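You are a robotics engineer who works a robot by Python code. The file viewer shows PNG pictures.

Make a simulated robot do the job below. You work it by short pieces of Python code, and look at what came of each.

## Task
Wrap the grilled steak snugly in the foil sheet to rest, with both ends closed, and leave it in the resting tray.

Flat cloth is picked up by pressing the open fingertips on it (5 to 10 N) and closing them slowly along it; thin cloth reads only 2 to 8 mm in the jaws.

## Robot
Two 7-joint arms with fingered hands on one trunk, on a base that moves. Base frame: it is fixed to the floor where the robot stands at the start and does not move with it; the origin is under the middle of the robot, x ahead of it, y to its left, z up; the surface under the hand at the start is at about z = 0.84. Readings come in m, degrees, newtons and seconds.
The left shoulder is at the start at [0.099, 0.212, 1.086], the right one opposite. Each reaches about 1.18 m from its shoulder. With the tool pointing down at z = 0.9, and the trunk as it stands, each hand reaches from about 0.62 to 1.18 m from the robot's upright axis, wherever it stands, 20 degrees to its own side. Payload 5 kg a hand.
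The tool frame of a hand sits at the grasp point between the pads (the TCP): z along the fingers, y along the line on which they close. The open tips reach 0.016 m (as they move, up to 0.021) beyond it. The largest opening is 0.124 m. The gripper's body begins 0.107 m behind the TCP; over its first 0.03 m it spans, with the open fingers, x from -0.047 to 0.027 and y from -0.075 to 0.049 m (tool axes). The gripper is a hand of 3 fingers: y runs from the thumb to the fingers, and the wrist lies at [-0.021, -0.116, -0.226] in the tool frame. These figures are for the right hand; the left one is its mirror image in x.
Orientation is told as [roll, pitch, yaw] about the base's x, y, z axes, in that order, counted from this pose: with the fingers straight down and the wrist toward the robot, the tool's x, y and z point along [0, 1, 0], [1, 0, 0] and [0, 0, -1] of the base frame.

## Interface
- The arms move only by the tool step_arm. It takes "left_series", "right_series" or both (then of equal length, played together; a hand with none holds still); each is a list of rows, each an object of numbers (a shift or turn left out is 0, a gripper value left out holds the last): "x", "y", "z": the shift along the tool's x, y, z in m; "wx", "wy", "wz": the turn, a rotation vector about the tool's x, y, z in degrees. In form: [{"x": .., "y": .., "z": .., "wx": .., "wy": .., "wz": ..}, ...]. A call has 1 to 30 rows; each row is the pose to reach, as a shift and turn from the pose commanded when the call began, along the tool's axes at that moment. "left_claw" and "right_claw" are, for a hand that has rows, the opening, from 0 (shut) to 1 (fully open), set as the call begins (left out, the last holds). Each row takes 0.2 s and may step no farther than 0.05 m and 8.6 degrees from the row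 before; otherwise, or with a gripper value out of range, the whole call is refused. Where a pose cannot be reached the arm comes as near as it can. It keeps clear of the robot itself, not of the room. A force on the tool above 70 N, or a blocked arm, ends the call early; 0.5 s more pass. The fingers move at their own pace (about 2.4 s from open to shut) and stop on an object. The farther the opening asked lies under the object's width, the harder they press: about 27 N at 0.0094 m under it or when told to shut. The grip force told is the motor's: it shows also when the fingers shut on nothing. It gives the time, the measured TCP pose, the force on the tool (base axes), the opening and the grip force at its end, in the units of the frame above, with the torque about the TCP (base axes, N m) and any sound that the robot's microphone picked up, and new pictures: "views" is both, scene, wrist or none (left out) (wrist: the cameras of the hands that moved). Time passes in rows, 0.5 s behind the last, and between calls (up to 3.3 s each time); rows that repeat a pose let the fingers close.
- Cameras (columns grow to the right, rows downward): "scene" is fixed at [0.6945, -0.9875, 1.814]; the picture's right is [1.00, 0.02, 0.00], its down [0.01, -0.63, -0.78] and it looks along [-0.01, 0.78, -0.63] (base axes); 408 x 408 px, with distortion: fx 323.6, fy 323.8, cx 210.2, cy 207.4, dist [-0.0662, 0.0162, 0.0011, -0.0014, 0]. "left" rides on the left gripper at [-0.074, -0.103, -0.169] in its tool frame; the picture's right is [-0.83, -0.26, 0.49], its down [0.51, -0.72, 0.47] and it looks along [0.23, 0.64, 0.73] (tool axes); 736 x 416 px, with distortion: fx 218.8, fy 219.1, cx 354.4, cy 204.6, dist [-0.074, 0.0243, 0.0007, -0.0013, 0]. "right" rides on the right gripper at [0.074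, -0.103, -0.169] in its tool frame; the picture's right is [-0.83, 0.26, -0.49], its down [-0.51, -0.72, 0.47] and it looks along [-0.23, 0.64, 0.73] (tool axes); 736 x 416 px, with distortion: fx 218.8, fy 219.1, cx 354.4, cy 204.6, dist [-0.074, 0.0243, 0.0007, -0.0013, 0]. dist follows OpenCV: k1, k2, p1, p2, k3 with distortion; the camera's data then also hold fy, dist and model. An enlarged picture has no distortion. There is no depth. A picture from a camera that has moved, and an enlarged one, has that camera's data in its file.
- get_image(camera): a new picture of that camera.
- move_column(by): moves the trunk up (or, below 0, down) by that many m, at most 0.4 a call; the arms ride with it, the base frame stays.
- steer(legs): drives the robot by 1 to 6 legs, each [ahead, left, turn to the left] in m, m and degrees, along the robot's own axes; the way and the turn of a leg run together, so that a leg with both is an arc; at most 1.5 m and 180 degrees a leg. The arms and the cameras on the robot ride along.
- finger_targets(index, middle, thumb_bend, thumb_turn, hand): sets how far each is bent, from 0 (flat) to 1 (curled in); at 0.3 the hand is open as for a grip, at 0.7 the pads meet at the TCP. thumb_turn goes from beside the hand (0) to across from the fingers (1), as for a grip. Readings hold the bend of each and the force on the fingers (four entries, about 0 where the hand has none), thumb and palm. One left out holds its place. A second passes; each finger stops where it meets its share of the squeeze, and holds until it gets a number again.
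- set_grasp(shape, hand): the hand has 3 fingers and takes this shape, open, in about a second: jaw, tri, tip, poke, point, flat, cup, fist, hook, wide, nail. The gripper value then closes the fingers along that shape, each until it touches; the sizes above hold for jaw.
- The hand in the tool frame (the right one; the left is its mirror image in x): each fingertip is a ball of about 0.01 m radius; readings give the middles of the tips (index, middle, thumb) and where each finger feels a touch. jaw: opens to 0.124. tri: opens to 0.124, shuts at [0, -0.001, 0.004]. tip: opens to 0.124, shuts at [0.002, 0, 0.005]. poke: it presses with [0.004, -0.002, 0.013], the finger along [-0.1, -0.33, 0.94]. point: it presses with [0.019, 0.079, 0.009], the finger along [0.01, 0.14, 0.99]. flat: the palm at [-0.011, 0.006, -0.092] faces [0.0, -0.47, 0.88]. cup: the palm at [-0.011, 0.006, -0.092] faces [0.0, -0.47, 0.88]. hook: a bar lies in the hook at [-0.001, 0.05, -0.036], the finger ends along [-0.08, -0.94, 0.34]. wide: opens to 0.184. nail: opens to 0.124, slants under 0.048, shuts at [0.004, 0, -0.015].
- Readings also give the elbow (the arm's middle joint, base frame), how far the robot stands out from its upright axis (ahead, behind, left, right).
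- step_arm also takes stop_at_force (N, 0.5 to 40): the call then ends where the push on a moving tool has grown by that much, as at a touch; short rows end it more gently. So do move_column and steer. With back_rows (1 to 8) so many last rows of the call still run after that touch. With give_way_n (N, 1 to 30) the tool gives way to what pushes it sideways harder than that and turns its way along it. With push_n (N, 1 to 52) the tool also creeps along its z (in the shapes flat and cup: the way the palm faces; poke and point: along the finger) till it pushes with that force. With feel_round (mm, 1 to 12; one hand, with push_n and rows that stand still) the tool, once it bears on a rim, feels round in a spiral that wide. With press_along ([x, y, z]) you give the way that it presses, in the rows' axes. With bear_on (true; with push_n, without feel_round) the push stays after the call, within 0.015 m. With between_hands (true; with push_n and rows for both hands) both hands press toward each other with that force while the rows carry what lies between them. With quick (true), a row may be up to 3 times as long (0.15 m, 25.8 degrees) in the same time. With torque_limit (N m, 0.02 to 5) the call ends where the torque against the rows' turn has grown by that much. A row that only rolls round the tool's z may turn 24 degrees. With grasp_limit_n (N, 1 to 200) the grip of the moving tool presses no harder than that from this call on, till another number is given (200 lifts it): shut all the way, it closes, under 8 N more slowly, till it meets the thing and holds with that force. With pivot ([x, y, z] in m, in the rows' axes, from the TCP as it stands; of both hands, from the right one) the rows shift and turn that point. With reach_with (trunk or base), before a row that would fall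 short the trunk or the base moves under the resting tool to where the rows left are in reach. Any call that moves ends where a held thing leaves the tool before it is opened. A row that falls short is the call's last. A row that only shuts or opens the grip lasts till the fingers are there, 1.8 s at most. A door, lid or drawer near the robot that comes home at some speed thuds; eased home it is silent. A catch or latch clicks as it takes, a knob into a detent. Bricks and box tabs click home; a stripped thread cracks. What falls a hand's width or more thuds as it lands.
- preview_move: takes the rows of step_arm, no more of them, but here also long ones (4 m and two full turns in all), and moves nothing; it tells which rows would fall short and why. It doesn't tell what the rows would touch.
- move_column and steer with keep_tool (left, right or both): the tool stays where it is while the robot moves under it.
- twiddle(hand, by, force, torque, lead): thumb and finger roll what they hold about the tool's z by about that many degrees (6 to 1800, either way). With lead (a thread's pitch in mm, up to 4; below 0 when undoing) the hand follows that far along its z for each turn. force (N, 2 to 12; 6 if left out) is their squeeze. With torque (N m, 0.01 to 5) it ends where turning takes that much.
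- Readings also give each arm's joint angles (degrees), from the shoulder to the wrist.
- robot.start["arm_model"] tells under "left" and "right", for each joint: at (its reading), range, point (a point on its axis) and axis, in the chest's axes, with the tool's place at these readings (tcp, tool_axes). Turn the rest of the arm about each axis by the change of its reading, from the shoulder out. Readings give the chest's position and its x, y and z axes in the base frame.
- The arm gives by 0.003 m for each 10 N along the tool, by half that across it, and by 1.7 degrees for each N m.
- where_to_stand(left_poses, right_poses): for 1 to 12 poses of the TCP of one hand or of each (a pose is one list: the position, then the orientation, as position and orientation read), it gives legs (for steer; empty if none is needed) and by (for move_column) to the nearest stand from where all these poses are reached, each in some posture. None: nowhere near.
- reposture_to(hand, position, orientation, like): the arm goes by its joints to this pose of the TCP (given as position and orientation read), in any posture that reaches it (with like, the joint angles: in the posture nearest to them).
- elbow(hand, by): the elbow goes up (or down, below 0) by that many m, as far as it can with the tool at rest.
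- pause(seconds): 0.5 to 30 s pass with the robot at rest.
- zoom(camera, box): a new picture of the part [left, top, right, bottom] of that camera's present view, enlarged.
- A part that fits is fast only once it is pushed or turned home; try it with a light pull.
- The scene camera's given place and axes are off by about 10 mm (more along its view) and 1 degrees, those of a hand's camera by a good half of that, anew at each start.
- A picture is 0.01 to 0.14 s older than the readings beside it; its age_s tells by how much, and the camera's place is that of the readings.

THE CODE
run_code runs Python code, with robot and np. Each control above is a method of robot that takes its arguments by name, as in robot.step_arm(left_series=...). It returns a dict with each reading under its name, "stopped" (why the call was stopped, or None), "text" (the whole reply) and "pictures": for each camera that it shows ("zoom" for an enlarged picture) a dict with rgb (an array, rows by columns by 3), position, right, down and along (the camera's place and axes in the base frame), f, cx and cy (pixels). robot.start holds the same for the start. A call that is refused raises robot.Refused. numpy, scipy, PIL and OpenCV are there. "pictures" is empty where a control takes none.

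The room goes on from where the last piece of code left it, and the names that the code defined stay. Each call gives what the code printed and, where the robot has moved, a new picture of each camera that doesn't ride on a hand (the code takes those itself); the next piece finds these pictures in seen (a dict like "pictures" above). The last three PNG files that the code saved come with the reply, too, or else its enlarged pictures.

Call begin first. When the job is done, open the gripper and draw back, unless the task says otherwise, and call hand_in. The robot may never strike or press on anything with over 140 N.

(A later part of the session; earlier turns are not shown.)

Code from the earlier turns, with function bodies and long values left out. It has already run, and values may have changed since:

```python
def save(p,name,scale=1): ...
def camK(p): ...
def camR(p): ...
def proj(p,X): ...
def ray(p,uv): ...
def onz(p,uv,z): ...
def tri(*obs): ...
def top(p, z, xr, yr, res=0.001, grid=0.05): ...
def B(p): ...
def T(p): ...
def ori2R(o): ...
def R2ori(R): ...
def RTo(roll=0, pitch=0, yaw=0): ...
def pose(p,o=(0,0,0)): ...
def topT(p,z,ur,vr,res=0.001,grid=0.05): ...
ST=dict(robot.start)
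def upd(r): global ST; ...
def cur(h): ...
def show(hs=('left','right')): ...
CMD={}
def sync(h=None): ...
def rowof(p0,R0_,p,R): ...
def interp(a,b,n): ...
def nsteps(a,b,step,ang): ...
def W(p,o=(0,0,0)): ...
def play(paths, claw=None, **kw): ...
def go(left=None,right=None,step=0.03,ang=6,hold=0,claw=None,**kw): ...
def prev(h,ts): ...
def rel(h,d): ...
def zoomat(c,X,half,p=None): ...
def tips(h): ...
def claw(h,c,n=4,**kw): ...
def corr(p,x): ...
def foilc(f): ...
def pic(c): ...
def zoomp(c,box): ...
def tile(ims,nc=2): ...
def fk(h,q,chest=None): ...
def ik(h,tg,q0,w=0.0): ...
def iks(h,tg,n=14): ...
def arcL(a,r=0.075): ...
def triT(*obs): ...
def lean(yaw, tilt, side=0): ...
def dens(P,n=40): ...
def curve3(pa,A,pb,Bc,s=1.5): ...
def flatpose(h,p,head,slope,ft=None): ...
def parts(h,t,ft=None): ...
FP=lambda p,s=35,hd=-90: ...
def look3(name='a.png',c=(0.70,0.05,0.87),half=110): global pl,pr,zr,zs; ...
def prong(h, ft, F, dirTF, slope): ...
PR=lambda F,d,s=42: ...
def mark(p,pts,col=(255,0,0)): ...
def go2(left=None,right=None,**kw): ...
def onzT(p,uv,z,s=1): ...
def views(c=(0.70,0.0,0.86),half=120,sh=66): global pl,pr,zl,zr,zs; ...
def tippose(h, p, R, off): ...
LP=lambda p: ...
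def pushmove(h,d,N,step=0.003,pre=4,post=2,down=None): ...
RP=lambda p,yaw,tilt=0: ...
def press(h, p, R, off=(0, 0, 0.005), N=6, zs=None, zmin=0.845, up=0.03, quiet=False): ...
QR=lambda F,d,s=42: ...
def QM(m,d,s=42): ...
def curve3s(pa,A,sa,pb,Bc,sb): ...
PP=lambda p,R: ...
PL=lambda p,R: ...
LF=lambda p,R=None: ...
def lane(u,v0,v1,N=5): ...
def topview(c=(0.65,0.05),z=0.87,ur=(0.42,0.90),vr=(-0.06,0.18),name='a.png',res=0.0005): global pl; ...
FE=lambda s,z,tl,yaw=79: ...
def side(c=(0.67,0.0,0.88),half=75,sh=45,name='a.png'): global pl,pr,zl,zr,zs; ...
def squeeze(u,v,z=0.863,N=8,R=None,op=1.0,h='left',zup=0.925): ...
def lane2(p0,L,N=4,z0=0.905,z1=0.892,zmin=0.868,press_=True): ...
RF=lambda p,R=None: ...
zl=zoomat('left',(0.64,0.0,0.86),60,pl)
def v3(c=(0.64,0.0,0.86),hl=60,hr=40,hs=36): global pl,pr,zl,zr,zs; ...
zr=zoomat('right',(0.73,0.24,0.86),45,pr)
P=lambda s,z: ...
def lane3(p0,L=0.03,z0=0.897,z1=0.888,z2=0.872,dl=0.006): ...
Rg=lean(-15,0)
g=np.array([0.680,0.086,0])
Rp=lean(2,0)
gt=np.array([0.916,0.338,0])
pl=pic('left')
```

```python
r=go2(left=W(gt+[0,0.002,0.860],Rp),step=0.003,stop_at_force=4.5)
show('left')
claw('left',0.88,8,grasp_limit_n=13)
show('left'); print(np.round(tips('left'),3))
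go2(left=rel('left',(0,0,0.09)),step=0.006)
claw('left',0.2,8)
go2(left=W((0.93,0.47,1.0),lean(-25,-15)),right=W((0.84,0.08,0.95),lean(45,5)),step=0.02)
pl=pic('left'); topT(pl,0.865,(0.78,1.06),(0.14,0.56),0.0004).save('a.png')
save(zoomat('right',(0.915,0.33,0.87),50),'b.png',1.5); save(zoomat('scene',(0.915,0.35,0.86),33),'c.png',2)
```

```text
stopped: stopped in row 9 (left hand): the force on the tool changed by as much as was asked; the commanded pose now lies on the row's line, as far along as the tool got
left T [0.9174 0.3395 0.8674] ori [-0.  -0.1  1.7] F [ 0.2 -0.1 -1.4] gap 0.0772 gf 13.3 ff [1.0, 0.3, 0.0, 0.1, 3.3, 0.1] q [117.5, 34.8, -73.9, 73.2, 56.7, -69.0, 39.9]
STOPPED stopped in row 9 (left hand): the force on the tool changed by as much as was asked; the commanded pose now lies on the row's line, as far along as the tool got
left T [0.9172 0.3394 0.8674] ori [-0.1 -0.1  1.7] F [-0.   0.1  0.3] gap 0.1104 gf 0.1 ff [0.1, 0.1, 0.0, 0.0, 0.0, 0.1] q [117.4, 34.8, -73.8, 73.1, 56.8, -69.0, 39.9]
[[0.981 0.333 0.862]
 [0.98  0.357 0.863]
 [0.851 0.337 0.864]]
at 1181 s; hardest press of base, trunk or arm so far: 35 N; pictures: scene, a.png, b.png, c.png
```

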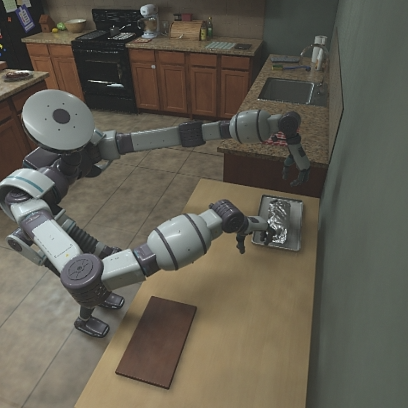

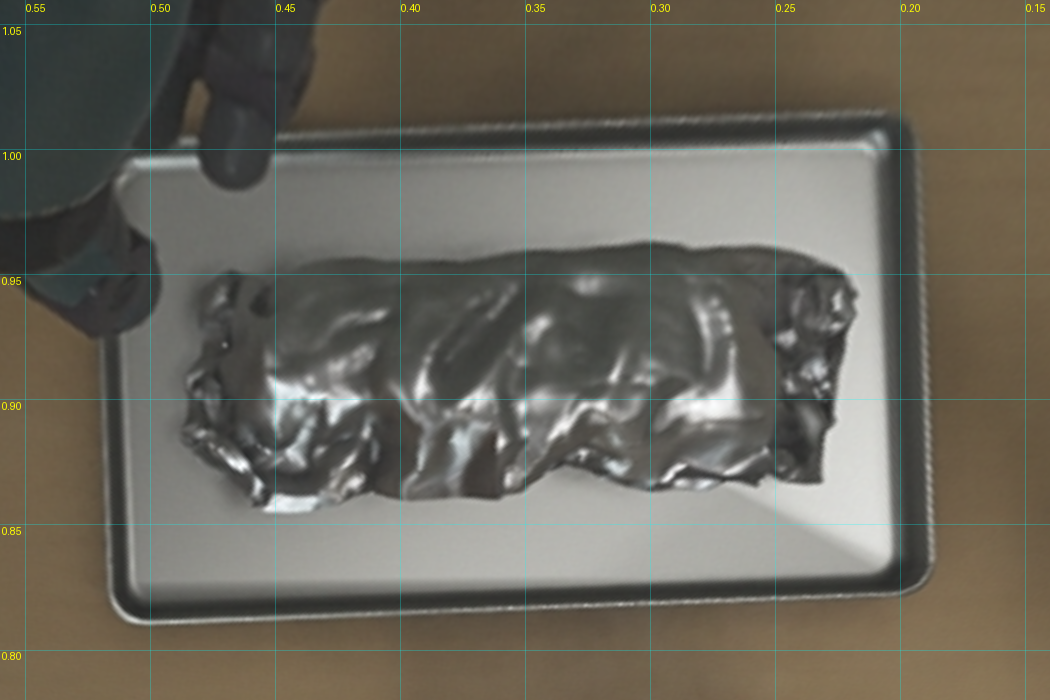

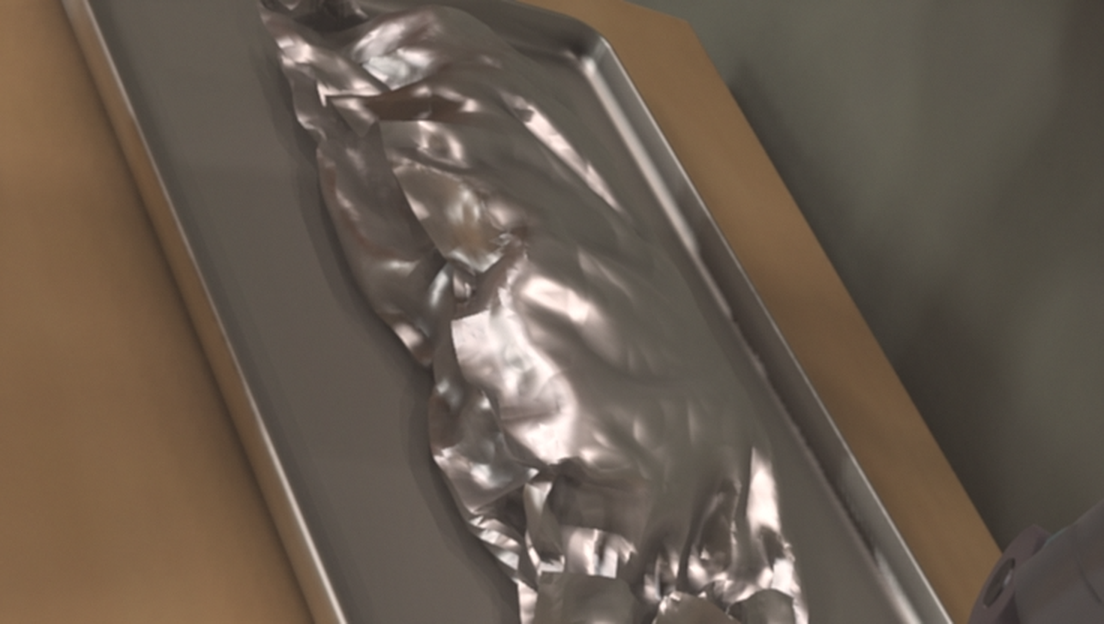

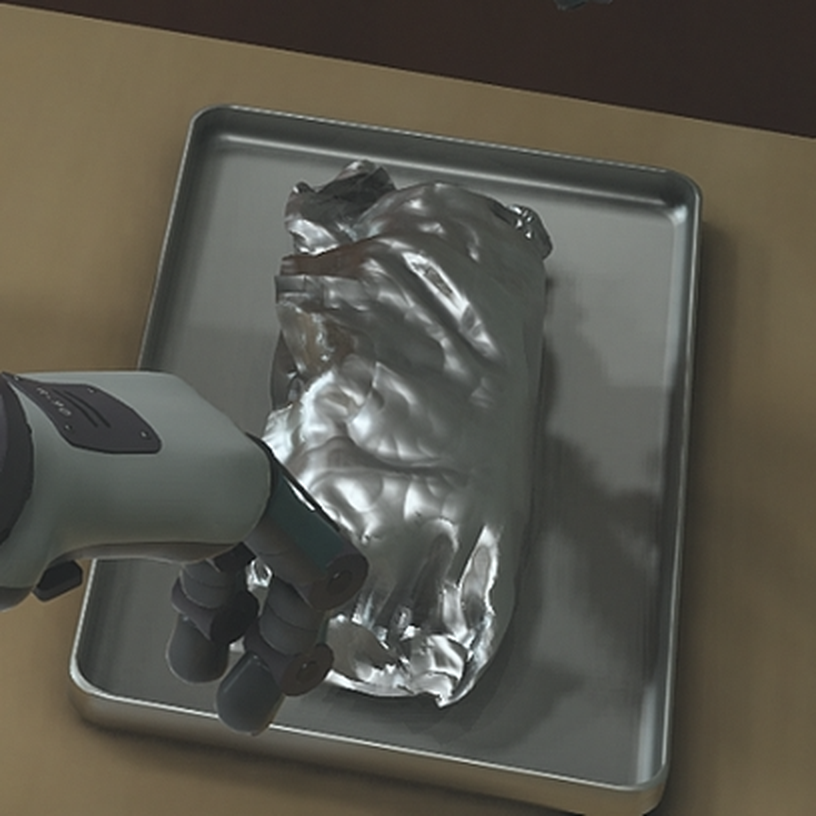

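```python
claw('right',0.2,6)
L1=W((0.80,0.50,0.915),lean(-10,20)); R1=W((0.79,0.17,0.915),lean(15,20))
print(prev('left',[W((0.84,0.50,0.97),lean(-15,5)),L1])); print(prev('right',[R1])); print(parts('left',L1),parts('right',R1))
go2(left=[W((0.84,0.50,0.97),lean(-15,5)),L1],right=[W((0.80,0.12,0.95),lean(30,10)),R1],step=0.02)
v3((0.89,0.35,0.865),70,70,33)
```

```text
every row is in reach
left fingertips at the last pose, as now bent (base frame): [[0.918, 0.254, 0.918], [0.928, 0.276, 0.918], [0.882, 0.281, 0.903]]
every row is in reach
right fingertips at the last pose, as now bent (base frame): [[0.829, -0.035, 0.916], [0.829, -0.06, 0.916], [0.786, -0.044, 0.902]]
{'i': array([0.821, 0.487, 0.917]), 'm': array([0.824, 0.51 , 0.918]), 'th': array([0.779, 0.504, 0.903]), 'wrist': array([0.62 , 0.553, 1.088]), 'cam': array([0.635, 0.454, 1.039])} {'i': array([0.809, 0.185, 0.918]), 'm': array([0.816, 0.161, 0.918]), 'th': array([0.771, 0.166, 0.903]), 'wrist': array([0.615, 0.101, 1.088]), 'cam': array([0.622, 0.201, 1.039])}
at 1187 s; hardest press of base, trunk or arm so far: 35 N; pictures: scene, a.png, b.png, c.png
```

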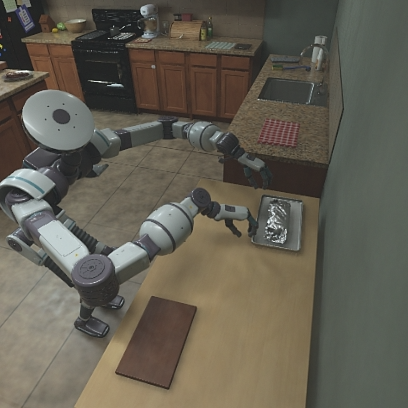

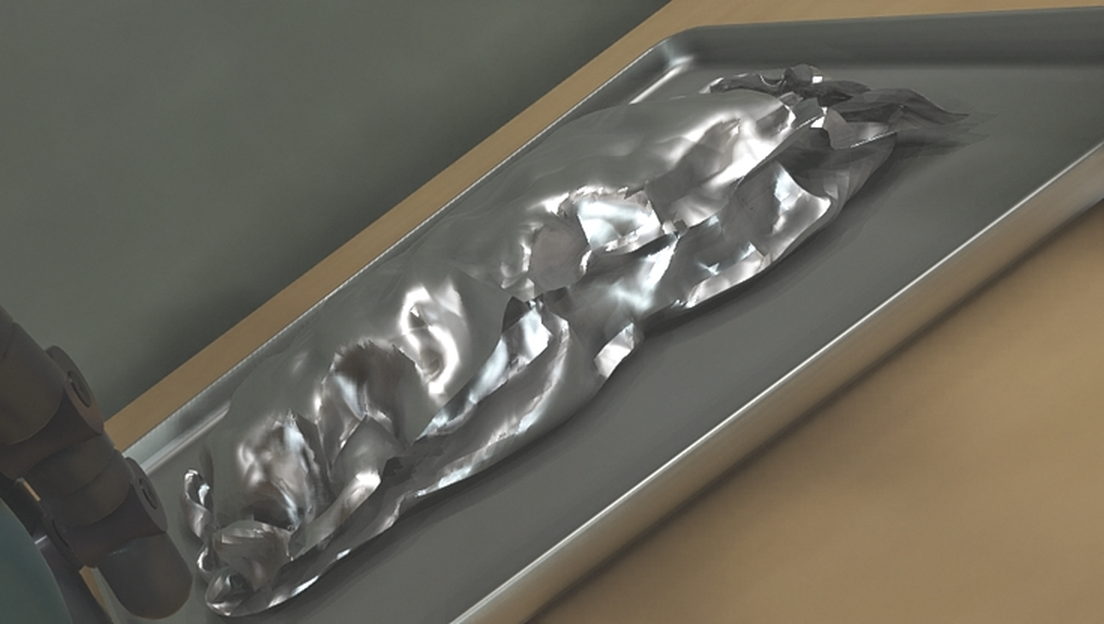

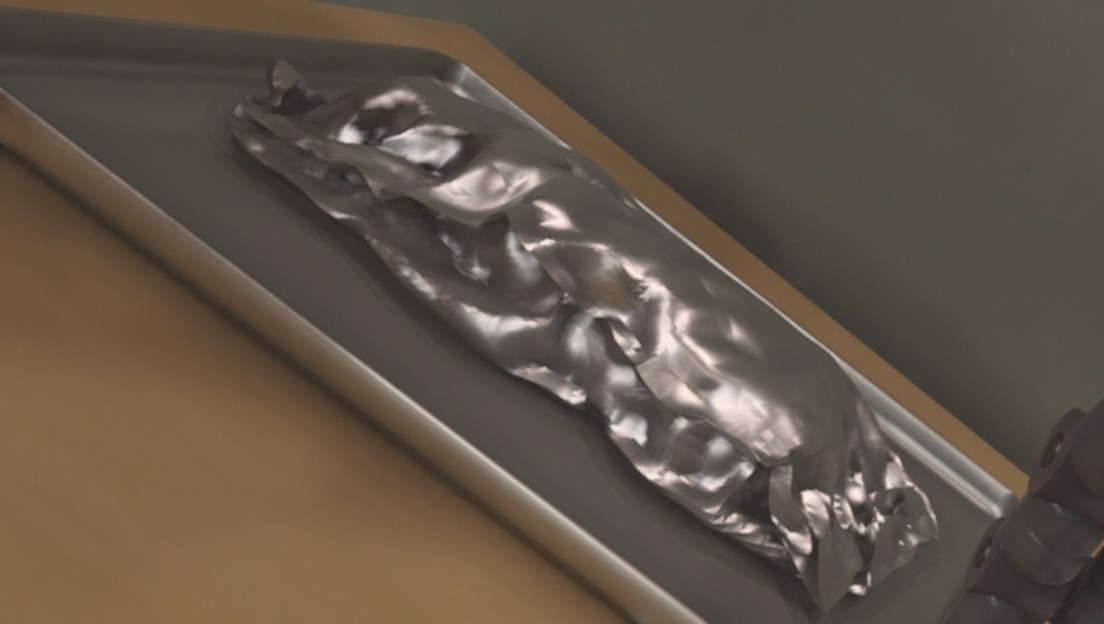

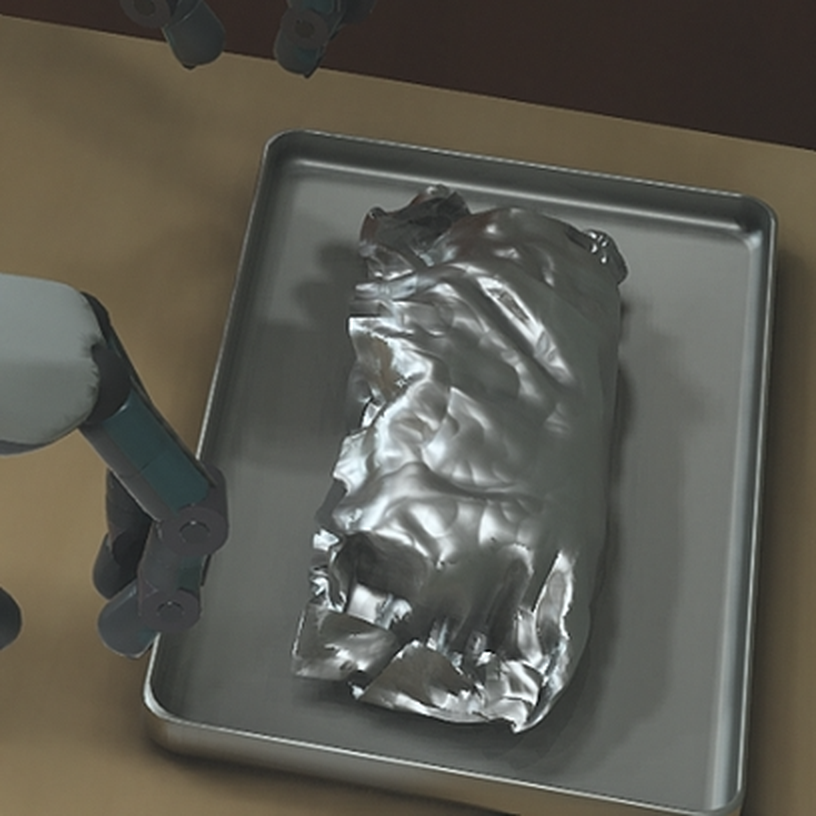

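```python
for a_,b_ in [((513,297),(528,246)),((415,440),(412,200)),((680,235),(637,365)),((585,275),(598,318)),((390,460),(365,178)),((635,330),(585,403)),((970,115),(822,608)),((830,205),(715,515))]:
    print(triT((zl,a_,1.5),(zr,b_,1.5)))
print(ST['left_bend'] if 'left_bend' in ST else [k for k in ST if 'left' in k])
```

```text
(array([0.8695, 0.3615, 0.8904]), [0.0004, 0.0004])
(array([0.8716, 0.4058, 0.8717]), [0.0026, 0.0026])
(array([0.8663, 0.3132, 0.8799]), [0.0026, 0.0026])
(array([0.8774, 0.3365, 0.8789]), [0.0014, 0.0014])
(array([0.8649, 0.4165, 0.8737]), [0.0008, 0.0008])
(array([0.8778, 0.3282, 0.8498]), [0.0004, 0.0004])
(array([0.8669, 0.2207, 0.8524]), [0.001, 0.001])
(array([0.8672, 0.2673, 0.8547]), [0.0009, 0.0009])
[0.62, 0.62, 0.62, 1.0]
at 1187 s; hardest press of base, trunk or arm so far: 35 N; pictures: none, as the robot has not moved
```

```python
Rg=lean(0,0)
def squeeze2(u,v,du=0.009,z=0.864,N=7,R=None):
    R=Rg if R is None else R
    go2(left=W((u,v,0.925),R),claw=1.0,hold=2,step=0.015)
    go2(left=W((u,v,z),R),step=0.005,stop_at_force=4)
    dz=z-cur('left')[0][2]
    if abs(dz)>0.002 and not ST['stopped']: go(left=rel('left',(0,0,dz)))
    t=rel('left',(du,0,0))
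    play({'left':interp(CMD['left'],t,3)+[t]*5},claw=0.25,grasp_limit_n=N)
    print('gap',ST['left_finger_gap'],np.round(tips('left'),3).tolist(),np.round(T(ST['left_wrist_force']),1))
    im=zoomat('right',(0.90,v-0.01,0.865),40)
    t=rel('left',(-du*0.6,0,0))
    play({'left':interp(CMD['left'],t,3)+[t]*3},claw=0.92)
    go2(left=W((u+0.003,v,0.925),R),step=0.01)
    return im
go2(left=W((0.86,0.45,0.96),lean(-5,5)),right=W((0.80,0.13,0.93),lean(25,15)),step=0.02)
go2(left=W((0.915,0.395,0.96),Rg),claw=1.0,step=0.02,hold=3)
print(parts('left',W((0.915,0.395,0.864),Rg)),parts('right',CMD['right']))
A=squeeze2(0.914,0.39)
tile([A,zoomat('right',(0.90,0.38,0.865),40),zoomat('left',(0.90,0.36,0.865),90),zoomat('scene',(0.91,0.35,0.865),33)]).save('a.png')
```

```text
{'i': array([0.984, 0.386, 0.859]), 'm': array([0.986, 0.411, 0.858]), 'th': array([0.843, 0.394, 0.862]), 'wrist': array([0.799, 0.416, 1.09 ]), 'cam': array([0.812, 0.321, 1.033])} {'i': array([0.816, 0.148, 0.931]), 'm': array([0.827, 0.126, 0.931]), 'th': array([0.781, 0.122, 0.92 ]), 'wrist': array([0.654, 0.039, 1.118]), 'cam': array([0.639, 0.137, 1.067])}
gap 0.0607 [[0.958, 0.381, 0.858], [0.954, 0.406, 0.858], [0.873, 0.39, 0.86]] [0.  0.3 1.7]
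at 1200 s; hardest press of base, trunk or arm so far: 35 N; pictures: scene, a.png
```

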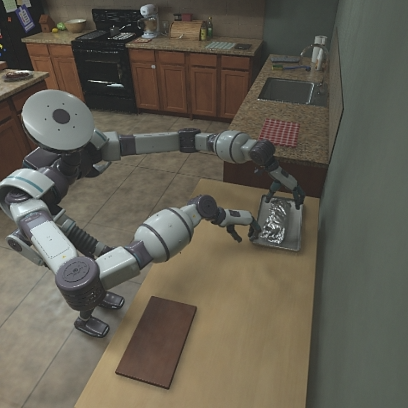

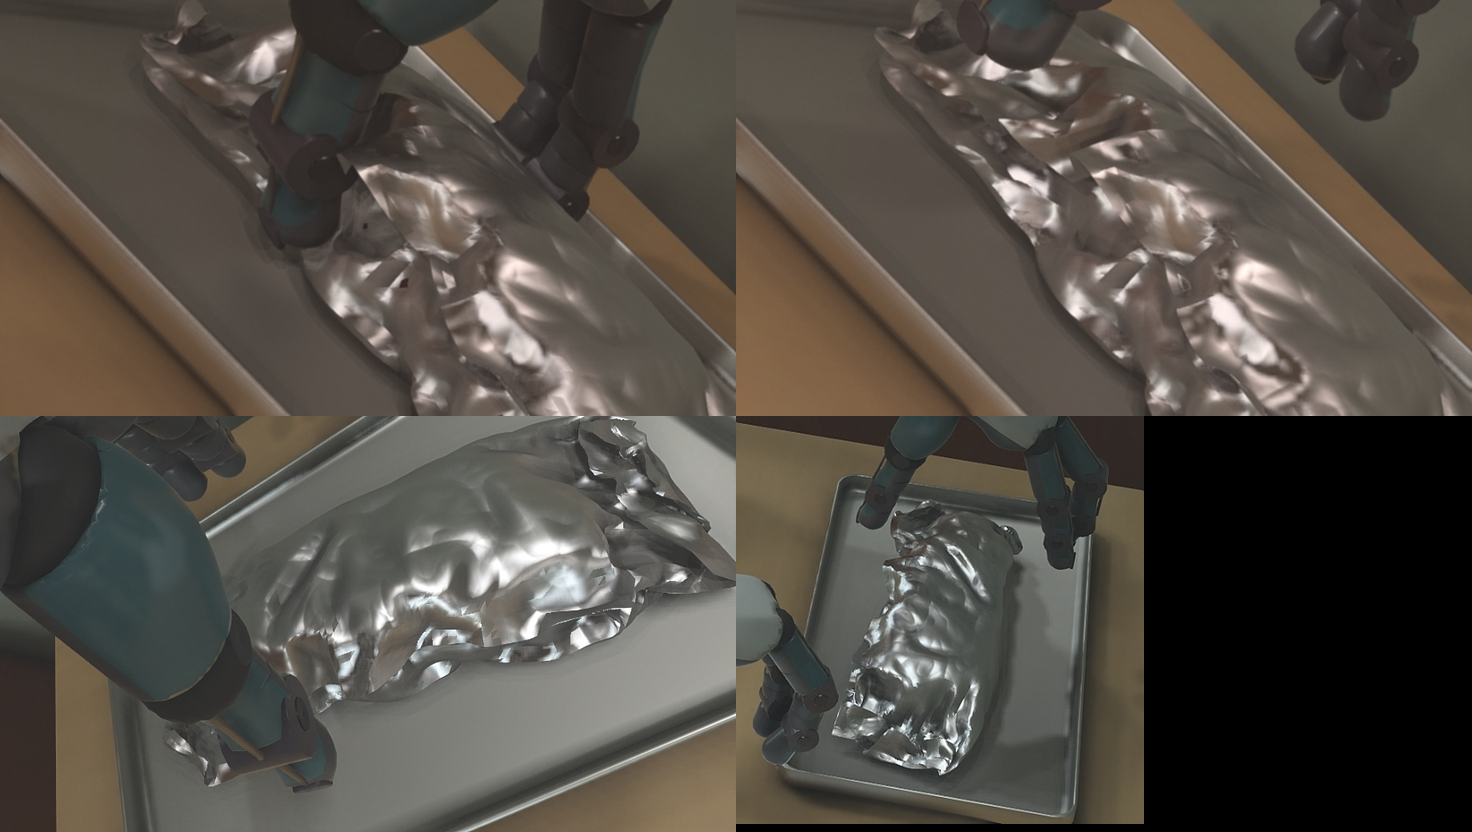

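```python
A=squeeze2(0.912,0.42,du=0.012)
A2=squeeze2(0.910,0.448,du=0.012)
A3=squeeze2(0.914,0.363,du=0.004)
claw('left',0.2,6)
go2(left=[W((0.86,0.47,0.96),lean(-15,5)),L1],right=[W((0.80,0.14,0.93),lean(20,15)),R1],step=0.02)
v3((0.89,0.35,0.865),70,70,33)
```

```text
gap 0.0458 [[0.958, 0.409, 0.861], [0.953, 0.435, 0.861], [0.887, 0.418, 0.861]] [ 0.  -0.5  0.4]
gap 0.0356 [[0.947, 0.437, 0.858], [0.945, 0.462, 0.859], [0.89, 0.446, 0.858]] [0.2 0.7 0.6]
gap 0.0694 [[0.96, 0.354, 0.86], [0.959, 0.376, 0.859], [0.868, 0.361, 0.861]] [-0.6  0.4  0.3]
at 1239 s; hardest press of base, trunk or arm so far: 35 N; pictures: scene, a.png, b.png, c.png
```

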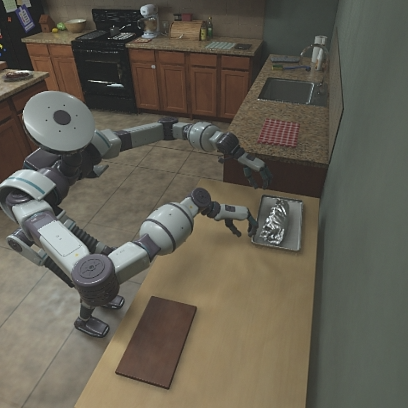

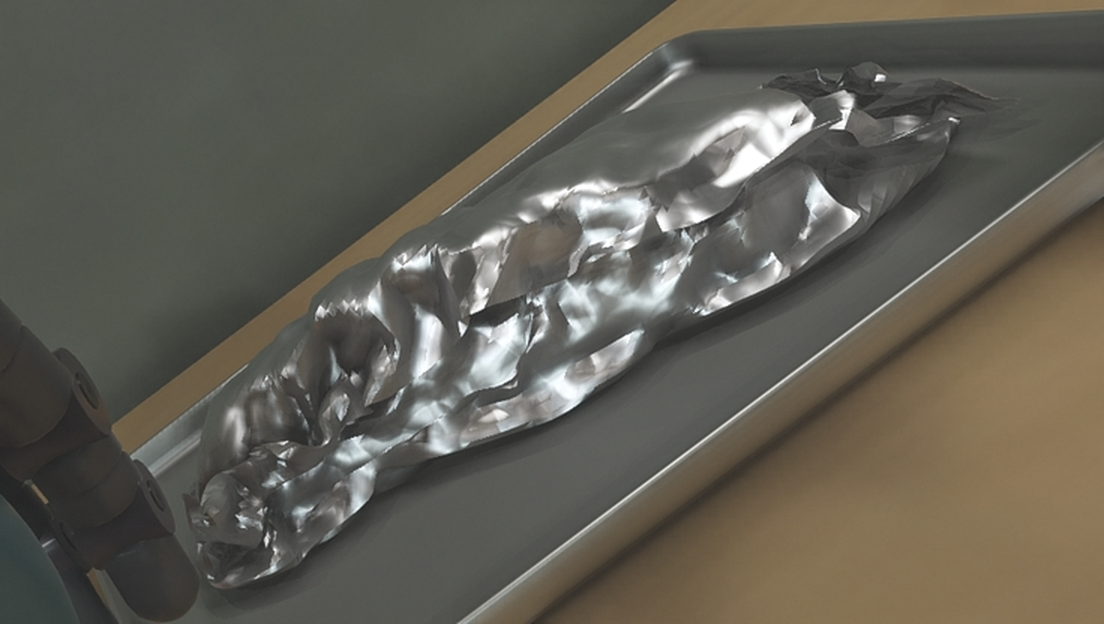

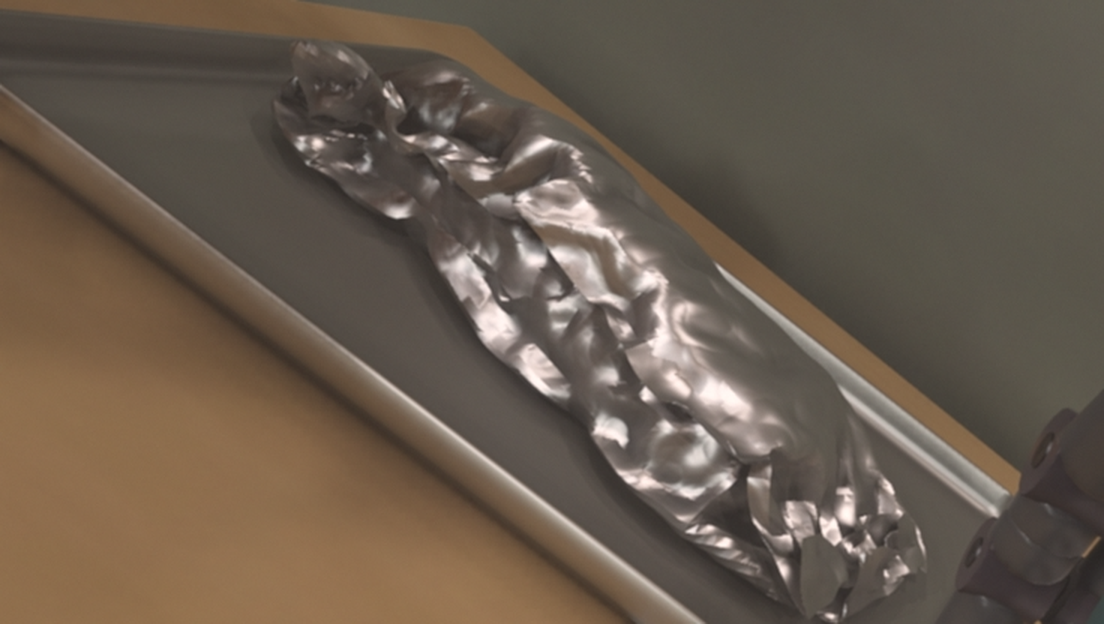

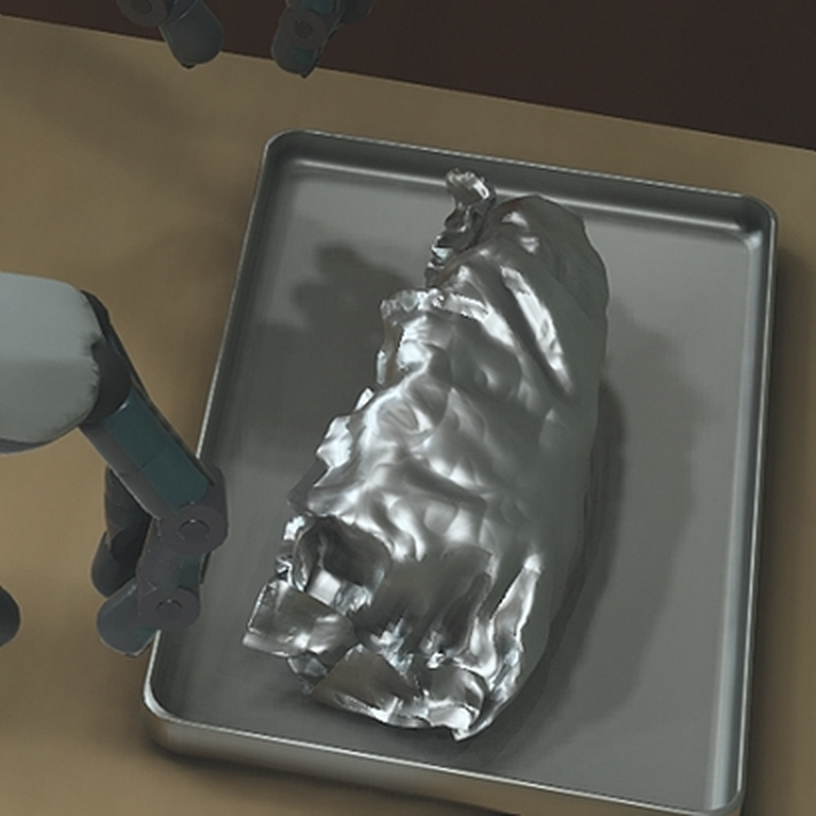

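```python
for a_,b_ in [((488,305),(550,255)),((462,337),(520,212)),((670,232),(630,352)),((570,275),(590,300)),((420,250),(575,170)),((315,320),(510,165)),((205,490),(300,42)),((835,120),(755,465))]:
    print(triT((zl,a_,1.5),(zr,b_,1.5)))
go2(left=[W((0.86,0.48,0.97),lean(-15,5)),W((0.93,0.47,1.0),lean(-25,-15))],right=[W((0.80,0.14,0.93),lean(20,15)),W((0.80,0.10,0.94),lean(30,15))],step=0.02)
pl=pic('left'); topT(pl,0.875,(0.78,1.06),(0.14,0.56),0.0004).save('a.png')
save(zoomat('left',(0.91,0.36,0.87),130,pl),'b.png',1.5)
```

```text
(array([0.8837, 0.3628, 0.8848]), [0.0001, 0.0001])
(array([0.8793, 0.3763, 0.8884]), [0.0039, 0.0039])
(array([0.8641, 0.3158, 0.8841]), [0.0028, 0.0028])
(array([0.8759, 0.3405, 0.8835]), [0.0019, 0.0019])
(array([0.8916, 0.3709, 0.9105]), [0.0004, 0.0004])
(array([0.9108, 0.4039, 0.8949]), [0.007, 0.007])
(array([0.8824, 0.4663, 0.8904]), [0.0014, 0.0014])
(array([0.8619, 0.263 , 0.8827]), [0.0022, 0.0022])
at 1242 s; hardest press of base, trunk or arm so far: 35 N; pictures: scene, a.png, b.png
```

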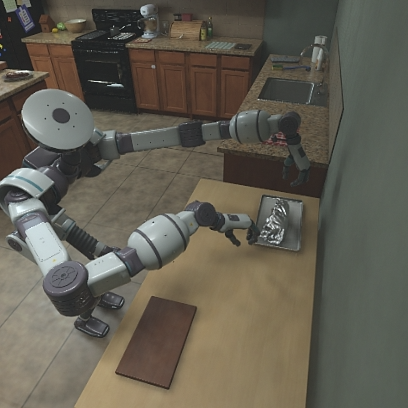

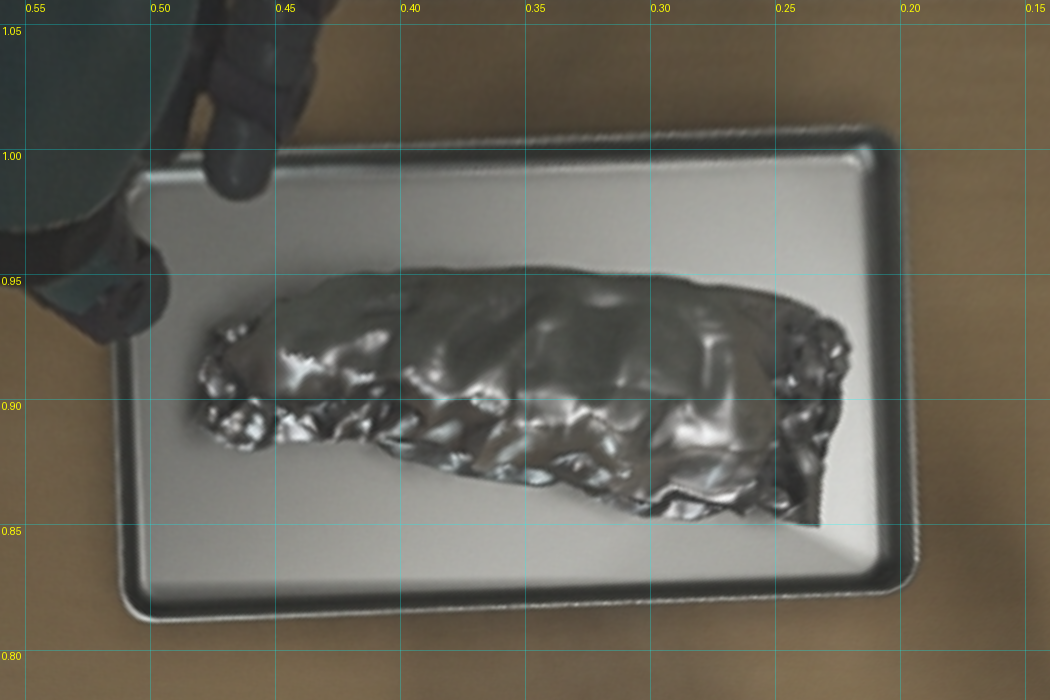

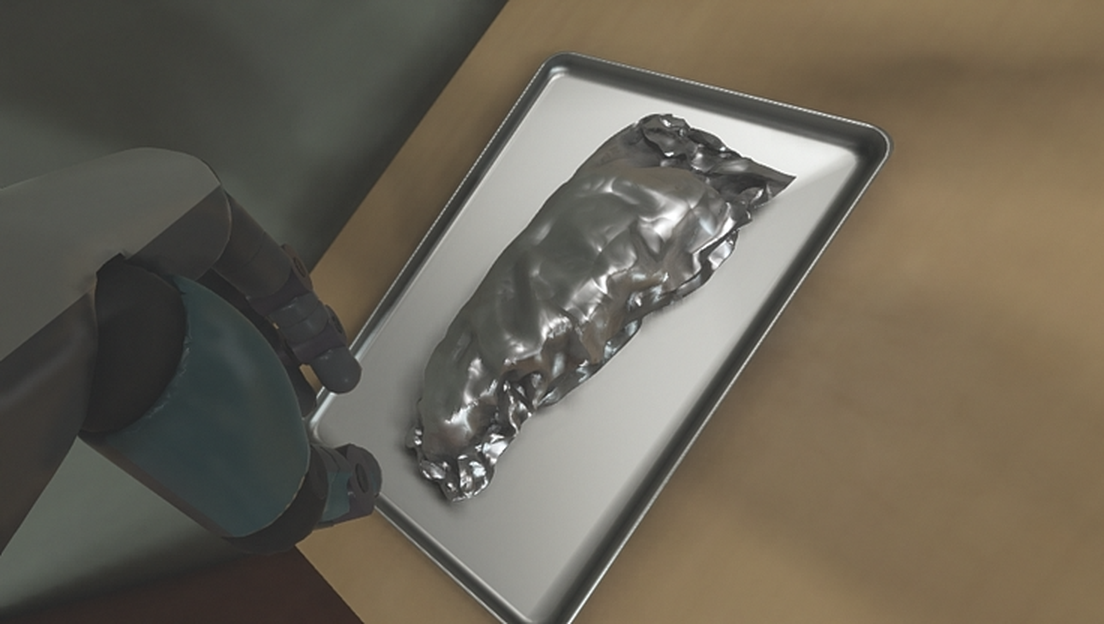

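```python
Rl=lean(-6,-8); nn=np.array([-0.995,0.105,0])
go2(left=W((0.88,0.42,0.98),Rl),step=0.02)
claw('left',0.6,6); ft=np.array(ST['left_fingertips']); OFL=ft[:2].mean(0)
def pat(p0,L=0.016,zend=0.884,N=3):
    p0=np.array([p0[0],p0[1],0]); P=lambda s,z: LF(p0+nn*s+[0,0,z])
    go2(left=[P(0,0.94),P(0,0.925)],step=0.015,hold=1)
    dz=cur('left')[0][2]-CMD['left'][0][2]
    go2(left=[P(0.004,0.905-dz),P(L,0.892-dz),P(L,zend-dz)],step=0.003,stop_at_force=N)
    print(round(dz,4),np.round(tips('left')[:2],3).tolist(),ST['left_finger forces'])
    go2(left=rel('left',(0,0,0.045)),step=0.012)
pat((0.922,0.375)); 
A=zoomat('right',(0.90,0.36,0.87),45)
pat((0.930,0.420),L=0.014); pat((0.912,0.333),L=0.018); pat((0.905,0.29),L=0.018)
claw('left',0.2,6)
go2(left=[W((0.86,0.47,0.96),lean(-15,5)),L1],right=[W((0.80,0.14,0.93),lean(20,15)),R1],step=0.02)
v3((0.89,0.35,0.865),70,70,33)
```

```text
stopped: stopped in row 3 (left hand): the force on the tool changed by as much as was asked; the commanded pose now lies on the row's line, as far along as the tool got
0.0004 [[0.905, 0.364, 0.889], [0.909, 0.388, 0.89]] [0.3, 0.1, 0.0, 0.0, 0.1, 0.1]
-0.0004 [[0.915, 0.409, 0.886], [0.918, 0.434, 0.887]] [2.3, 0.0, 0.0, 0.1, 0.0, 0.1]
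stopped: stopped in row 3 (left hand): the force on the tool changed by as much as was asked; the commanded pose now lies on the row's line, as far along as the tool got
0.0005 [[0.893, 0.324, 0.89], [0.896, 0.348, 0.891]] [0.2, 0.0, 0.0, 0.0, 0.1, 0.0]
stopped: stopped in row 3 (left hand): the force on the tool changed by as much as was asked; the commanded pose now lies on the row's line, as far along as the tool got
-0.001 [[0.886, 0.279, 0.89], [0.89, 0.303, 0.891]] [0.1, 0.0, 0.0, 0.1, 0.1, 0.0]
at 1287 s; hardest press of base, trunk or arm so far: 35 N; pictures: scene, a.png, b.png, c.png
```

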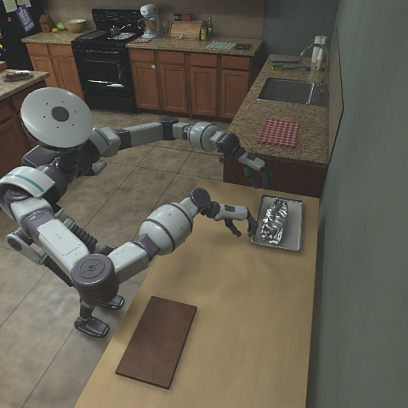

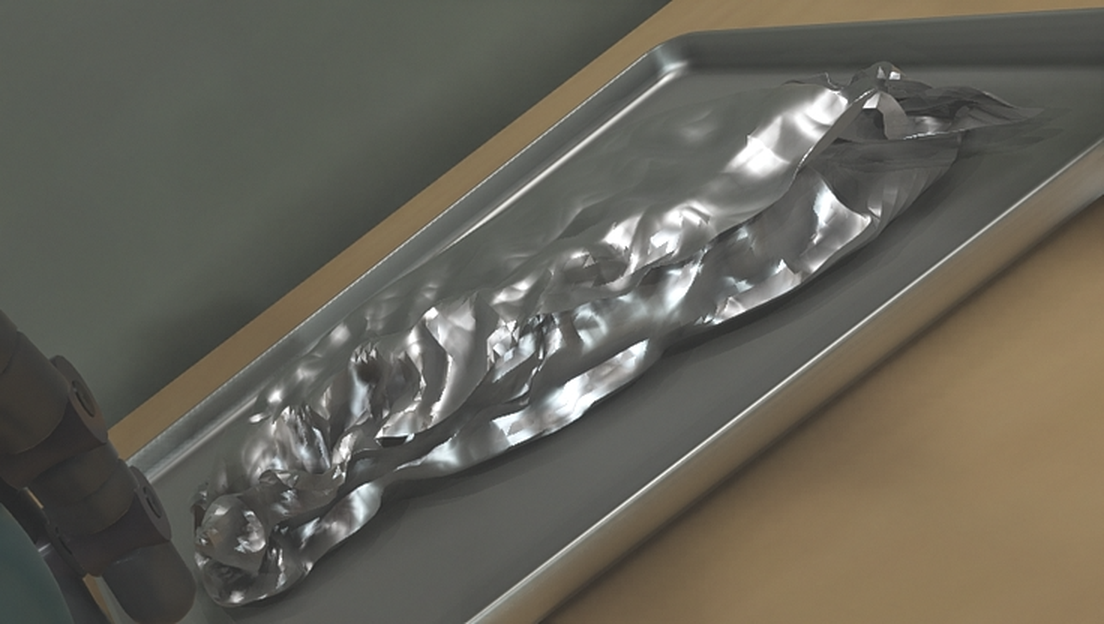

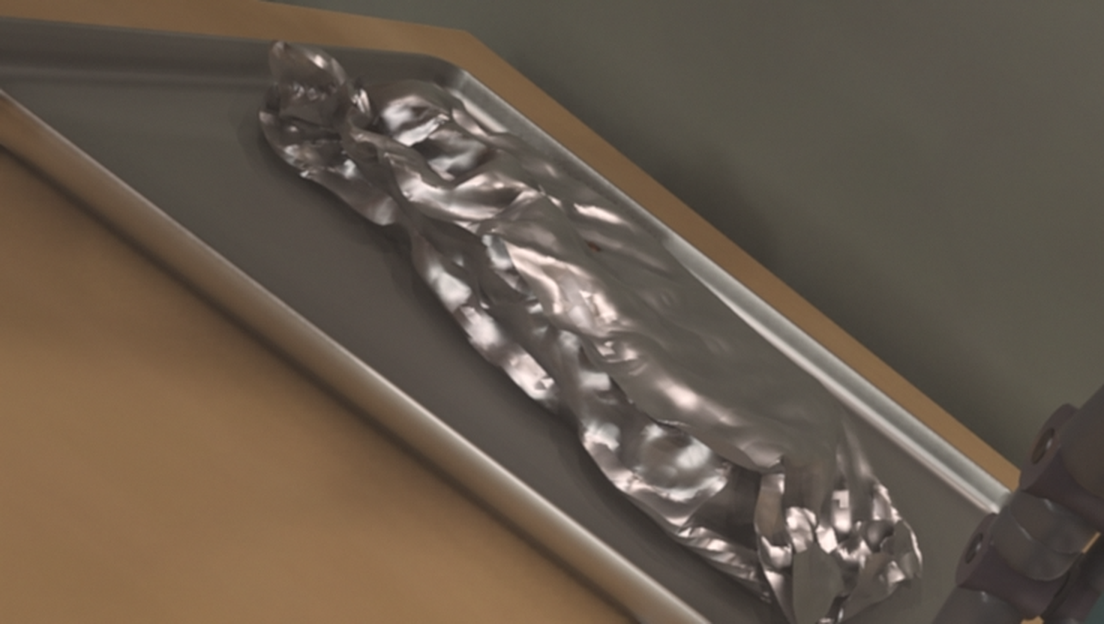

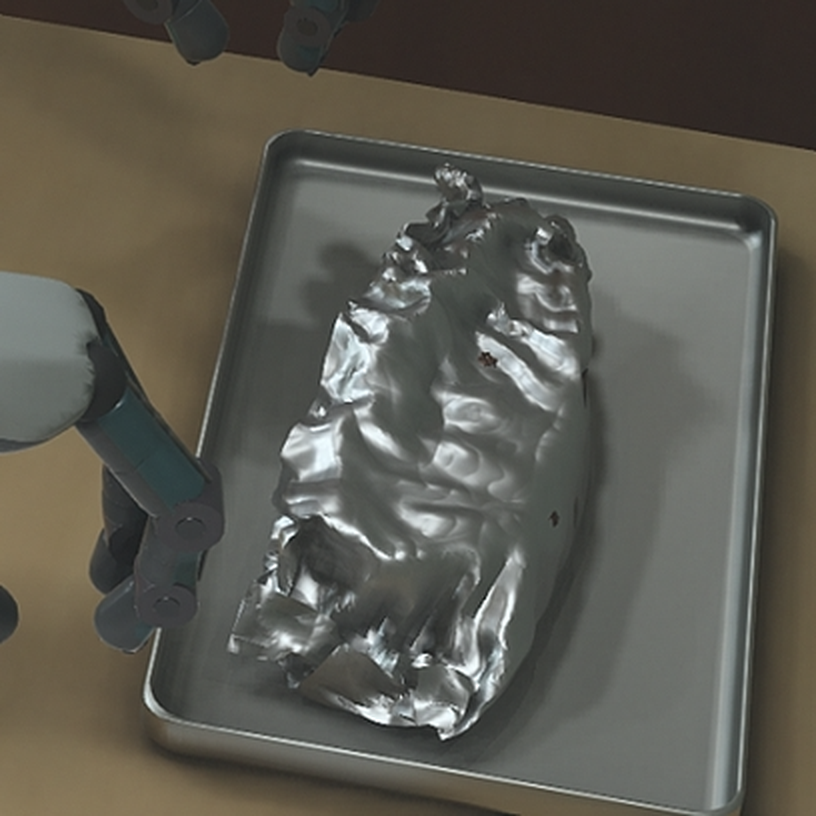

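```python
for a_,b_ in [((857,100),(768,472)),((800,170),(690,425)),((705,248),(618,382)),((435,425),(470,225)),((1040,113),(815,630)),((875,225),(685,520)),((210,500),(278,42))]:
    print(triT((zl,a_,1.5),(zr,b_,1.5)))
go2(left=[W((0.86,0.48,0.97),lean(-15,5)),W((0.95,0.45,1.0),lean(-25,-15))],right=[W((0.80,0.14,0.93),lean(20,15)),W((0.90,0.10,0.94),lean(60,10))],step=0.02)
pl=pic('left'); topT(pl,0.875,(0.78,1.06),(0.14,0.56),0.0004).save('a.png')
save(zoomat('right',(0.895,0.27,0.865),45),'b.png',1.5)
```

```text
(array([0.8593, 0.2583, 0.885 ]), [0.0018, 0.0018])
(array([0.853 , 0.2847, 0.8834]), [0.003, 0.003])
(array([0.858 , 0.3126, 0.8767]), [0.0024, 0.0024])
(array([0.8841, 0.3958, 0.8678]), [0.0055, 0.0055])
(array([0.8498, 0.2172, 0.8537]), [0.0036, 0.0036])
(array([0.85  , 0.2707, 0.8557]), [0.0036, 0.0036])
(array([0.8763, 0.4671, 0.8908]), [0.0022, 0.0022])
at 1291 s; hardest press of base, trunk or arm so far: 35 N; pictures: scene, a.png, b.png
```

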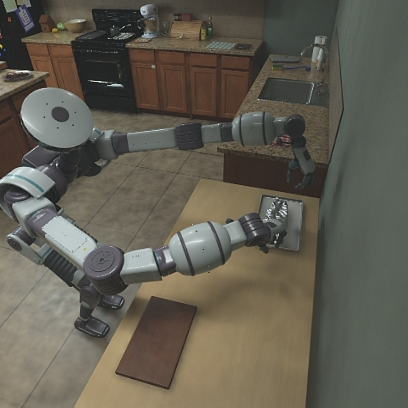

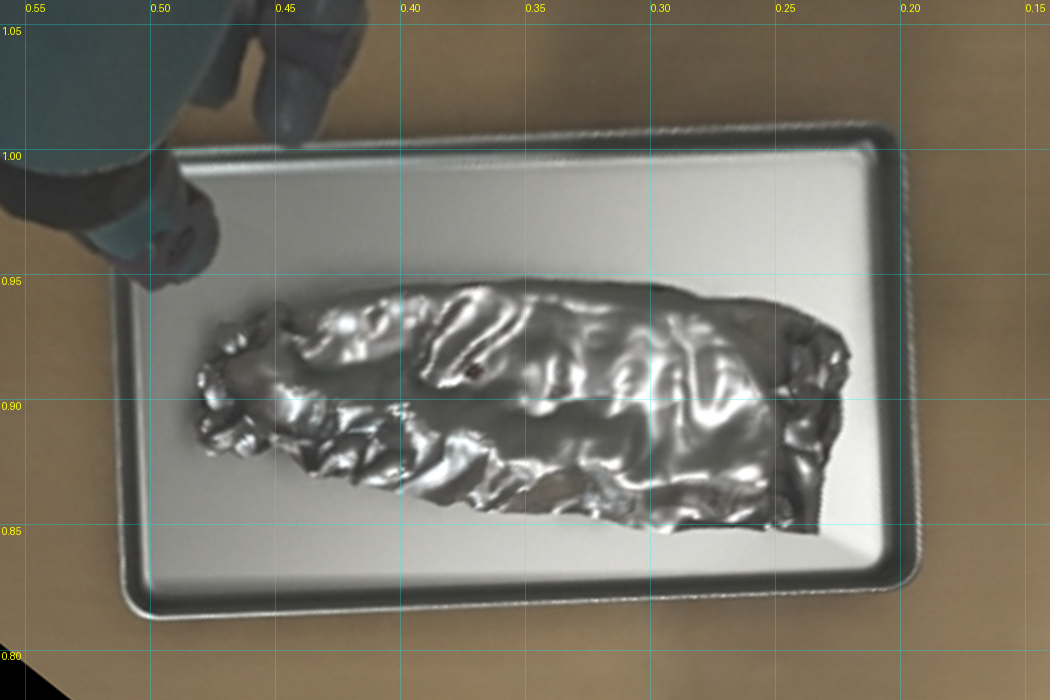

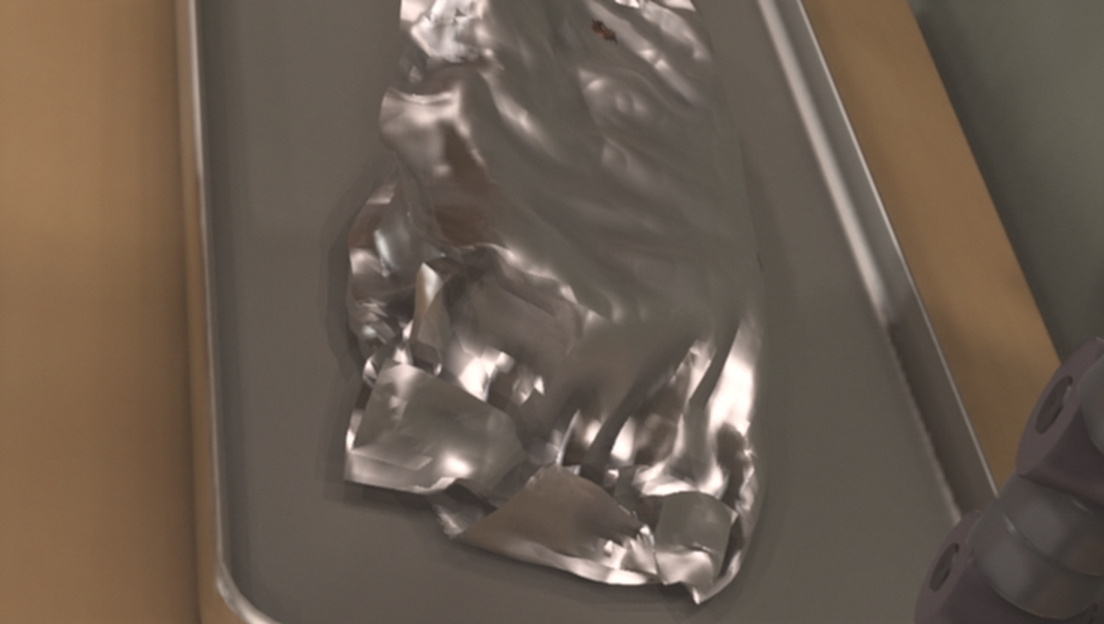

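```python
go2(right=W((0.84,0.06,0.94),lean(45,10)),step=0.02)
Rl=lean(0,-8); nn=np.array([-1.0,0,0])
go2(left=[W((0.88,0.40,0.99),Rl)],step=0.02)
claw('left',0.4,6); ft=np.array(ST['left_fingertips']); OFL=ft[:2].mean(0)
P=lambda u,z: LF(np.array([u,0.274,z]))
print(parts('left',P(0.852,0.872)),parts('right',CMD['right']))
go2(left=[P(0.857,0.95),P(0.857,0.91)],step=0.015,hold=1)
dz=cur('left')[0][2]-CMD['left'][0][2]
go2(left=[P(0.855,0.89-dz),P(0.849,0.873-dz)],step=0.003,stop_at_force=2.5)
print(np.round(tips('left'),3).tolist(),ST['left_finger forces'])
go2(left=[rel('left',(-0.004,0,0.012)),rel('left',(-0.004,0,0.07))],step=0.01)
claw('left',0.2,4)
L2=W((0.93,0.53,0.95),lean(-55,5))
print(prev('left',[W((0.88,0.42,0.98),lean(-25,0)),L2]))
go2(left=[W((0.88,0.42,0.98),lean(-25,0)),L2],right=[W((0.80,0.12,0.93),lean(20,15)),R1],step=0.02)
show('left')
pl=pic('left'); save(zoomat('left',(0.905,0.44,0.865),55,pl),'a.png',1.5); save(zoomat('right',(0.89,0.35,0.865),70),'b.png',1.5); save(zoomat('scene',(0.89,0.35,0.865),33),'c.png',2)
```

```text
{'i': array([0.851, 0.262, 0.873]), 'm': array([0.853, 0.286, 0.871]), 'th': array([0.783, 0.271, 0.883]), 'wrist': array([0.735, 0.291, 1.121]), 'cam': array([0.74 , 0.196, 1.062])} {'i': array([0.849, 0.083, 0.939]), 'm': array([0.867, 0.065, 0.939]), 'th': array([0.824, 0.045, 0.931]), 'wrist': array([ 0.746, -0.063,  1.142]), 'cam': array([0.695, 0.02 , 1.089])}
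stopped: stopped in row 7 (left hand): the force on the tool changed by as much as was asked; the commanded pose now lies on the row's line, as far along as the tool got
[[0.849, 0.263, 0.879], [0.849, 0.286, 0.877], [0.78, 0.271, 0.889]] [0.0, 0.1, 0.0, 0.0, 0.0, 0.0]
every row is in reach
left fingertips at the last pose, as now bent (base frame): [[1.036, 0.245, 0.946], [1.058, 0.252, 0.947], [1.028, 0.288, 0.944]]
left T [0.9293 0.5295 0.9491] ori [ -0.3  -5.2 -54.8] F [ 0.3  0.2 -0.1] gap 0.0254 gf 0.1 ff [0.1, 0.0, 0.0, 0.1, 0.1, 0.0] q [123.0, 29.2, -53.6, 24.2, 94.6, -82.5, -63.5]
at 1314 s; hardest press of base, trunk or arm so far: 35 N; pictures: scene, a.png, b.png, c.png
```

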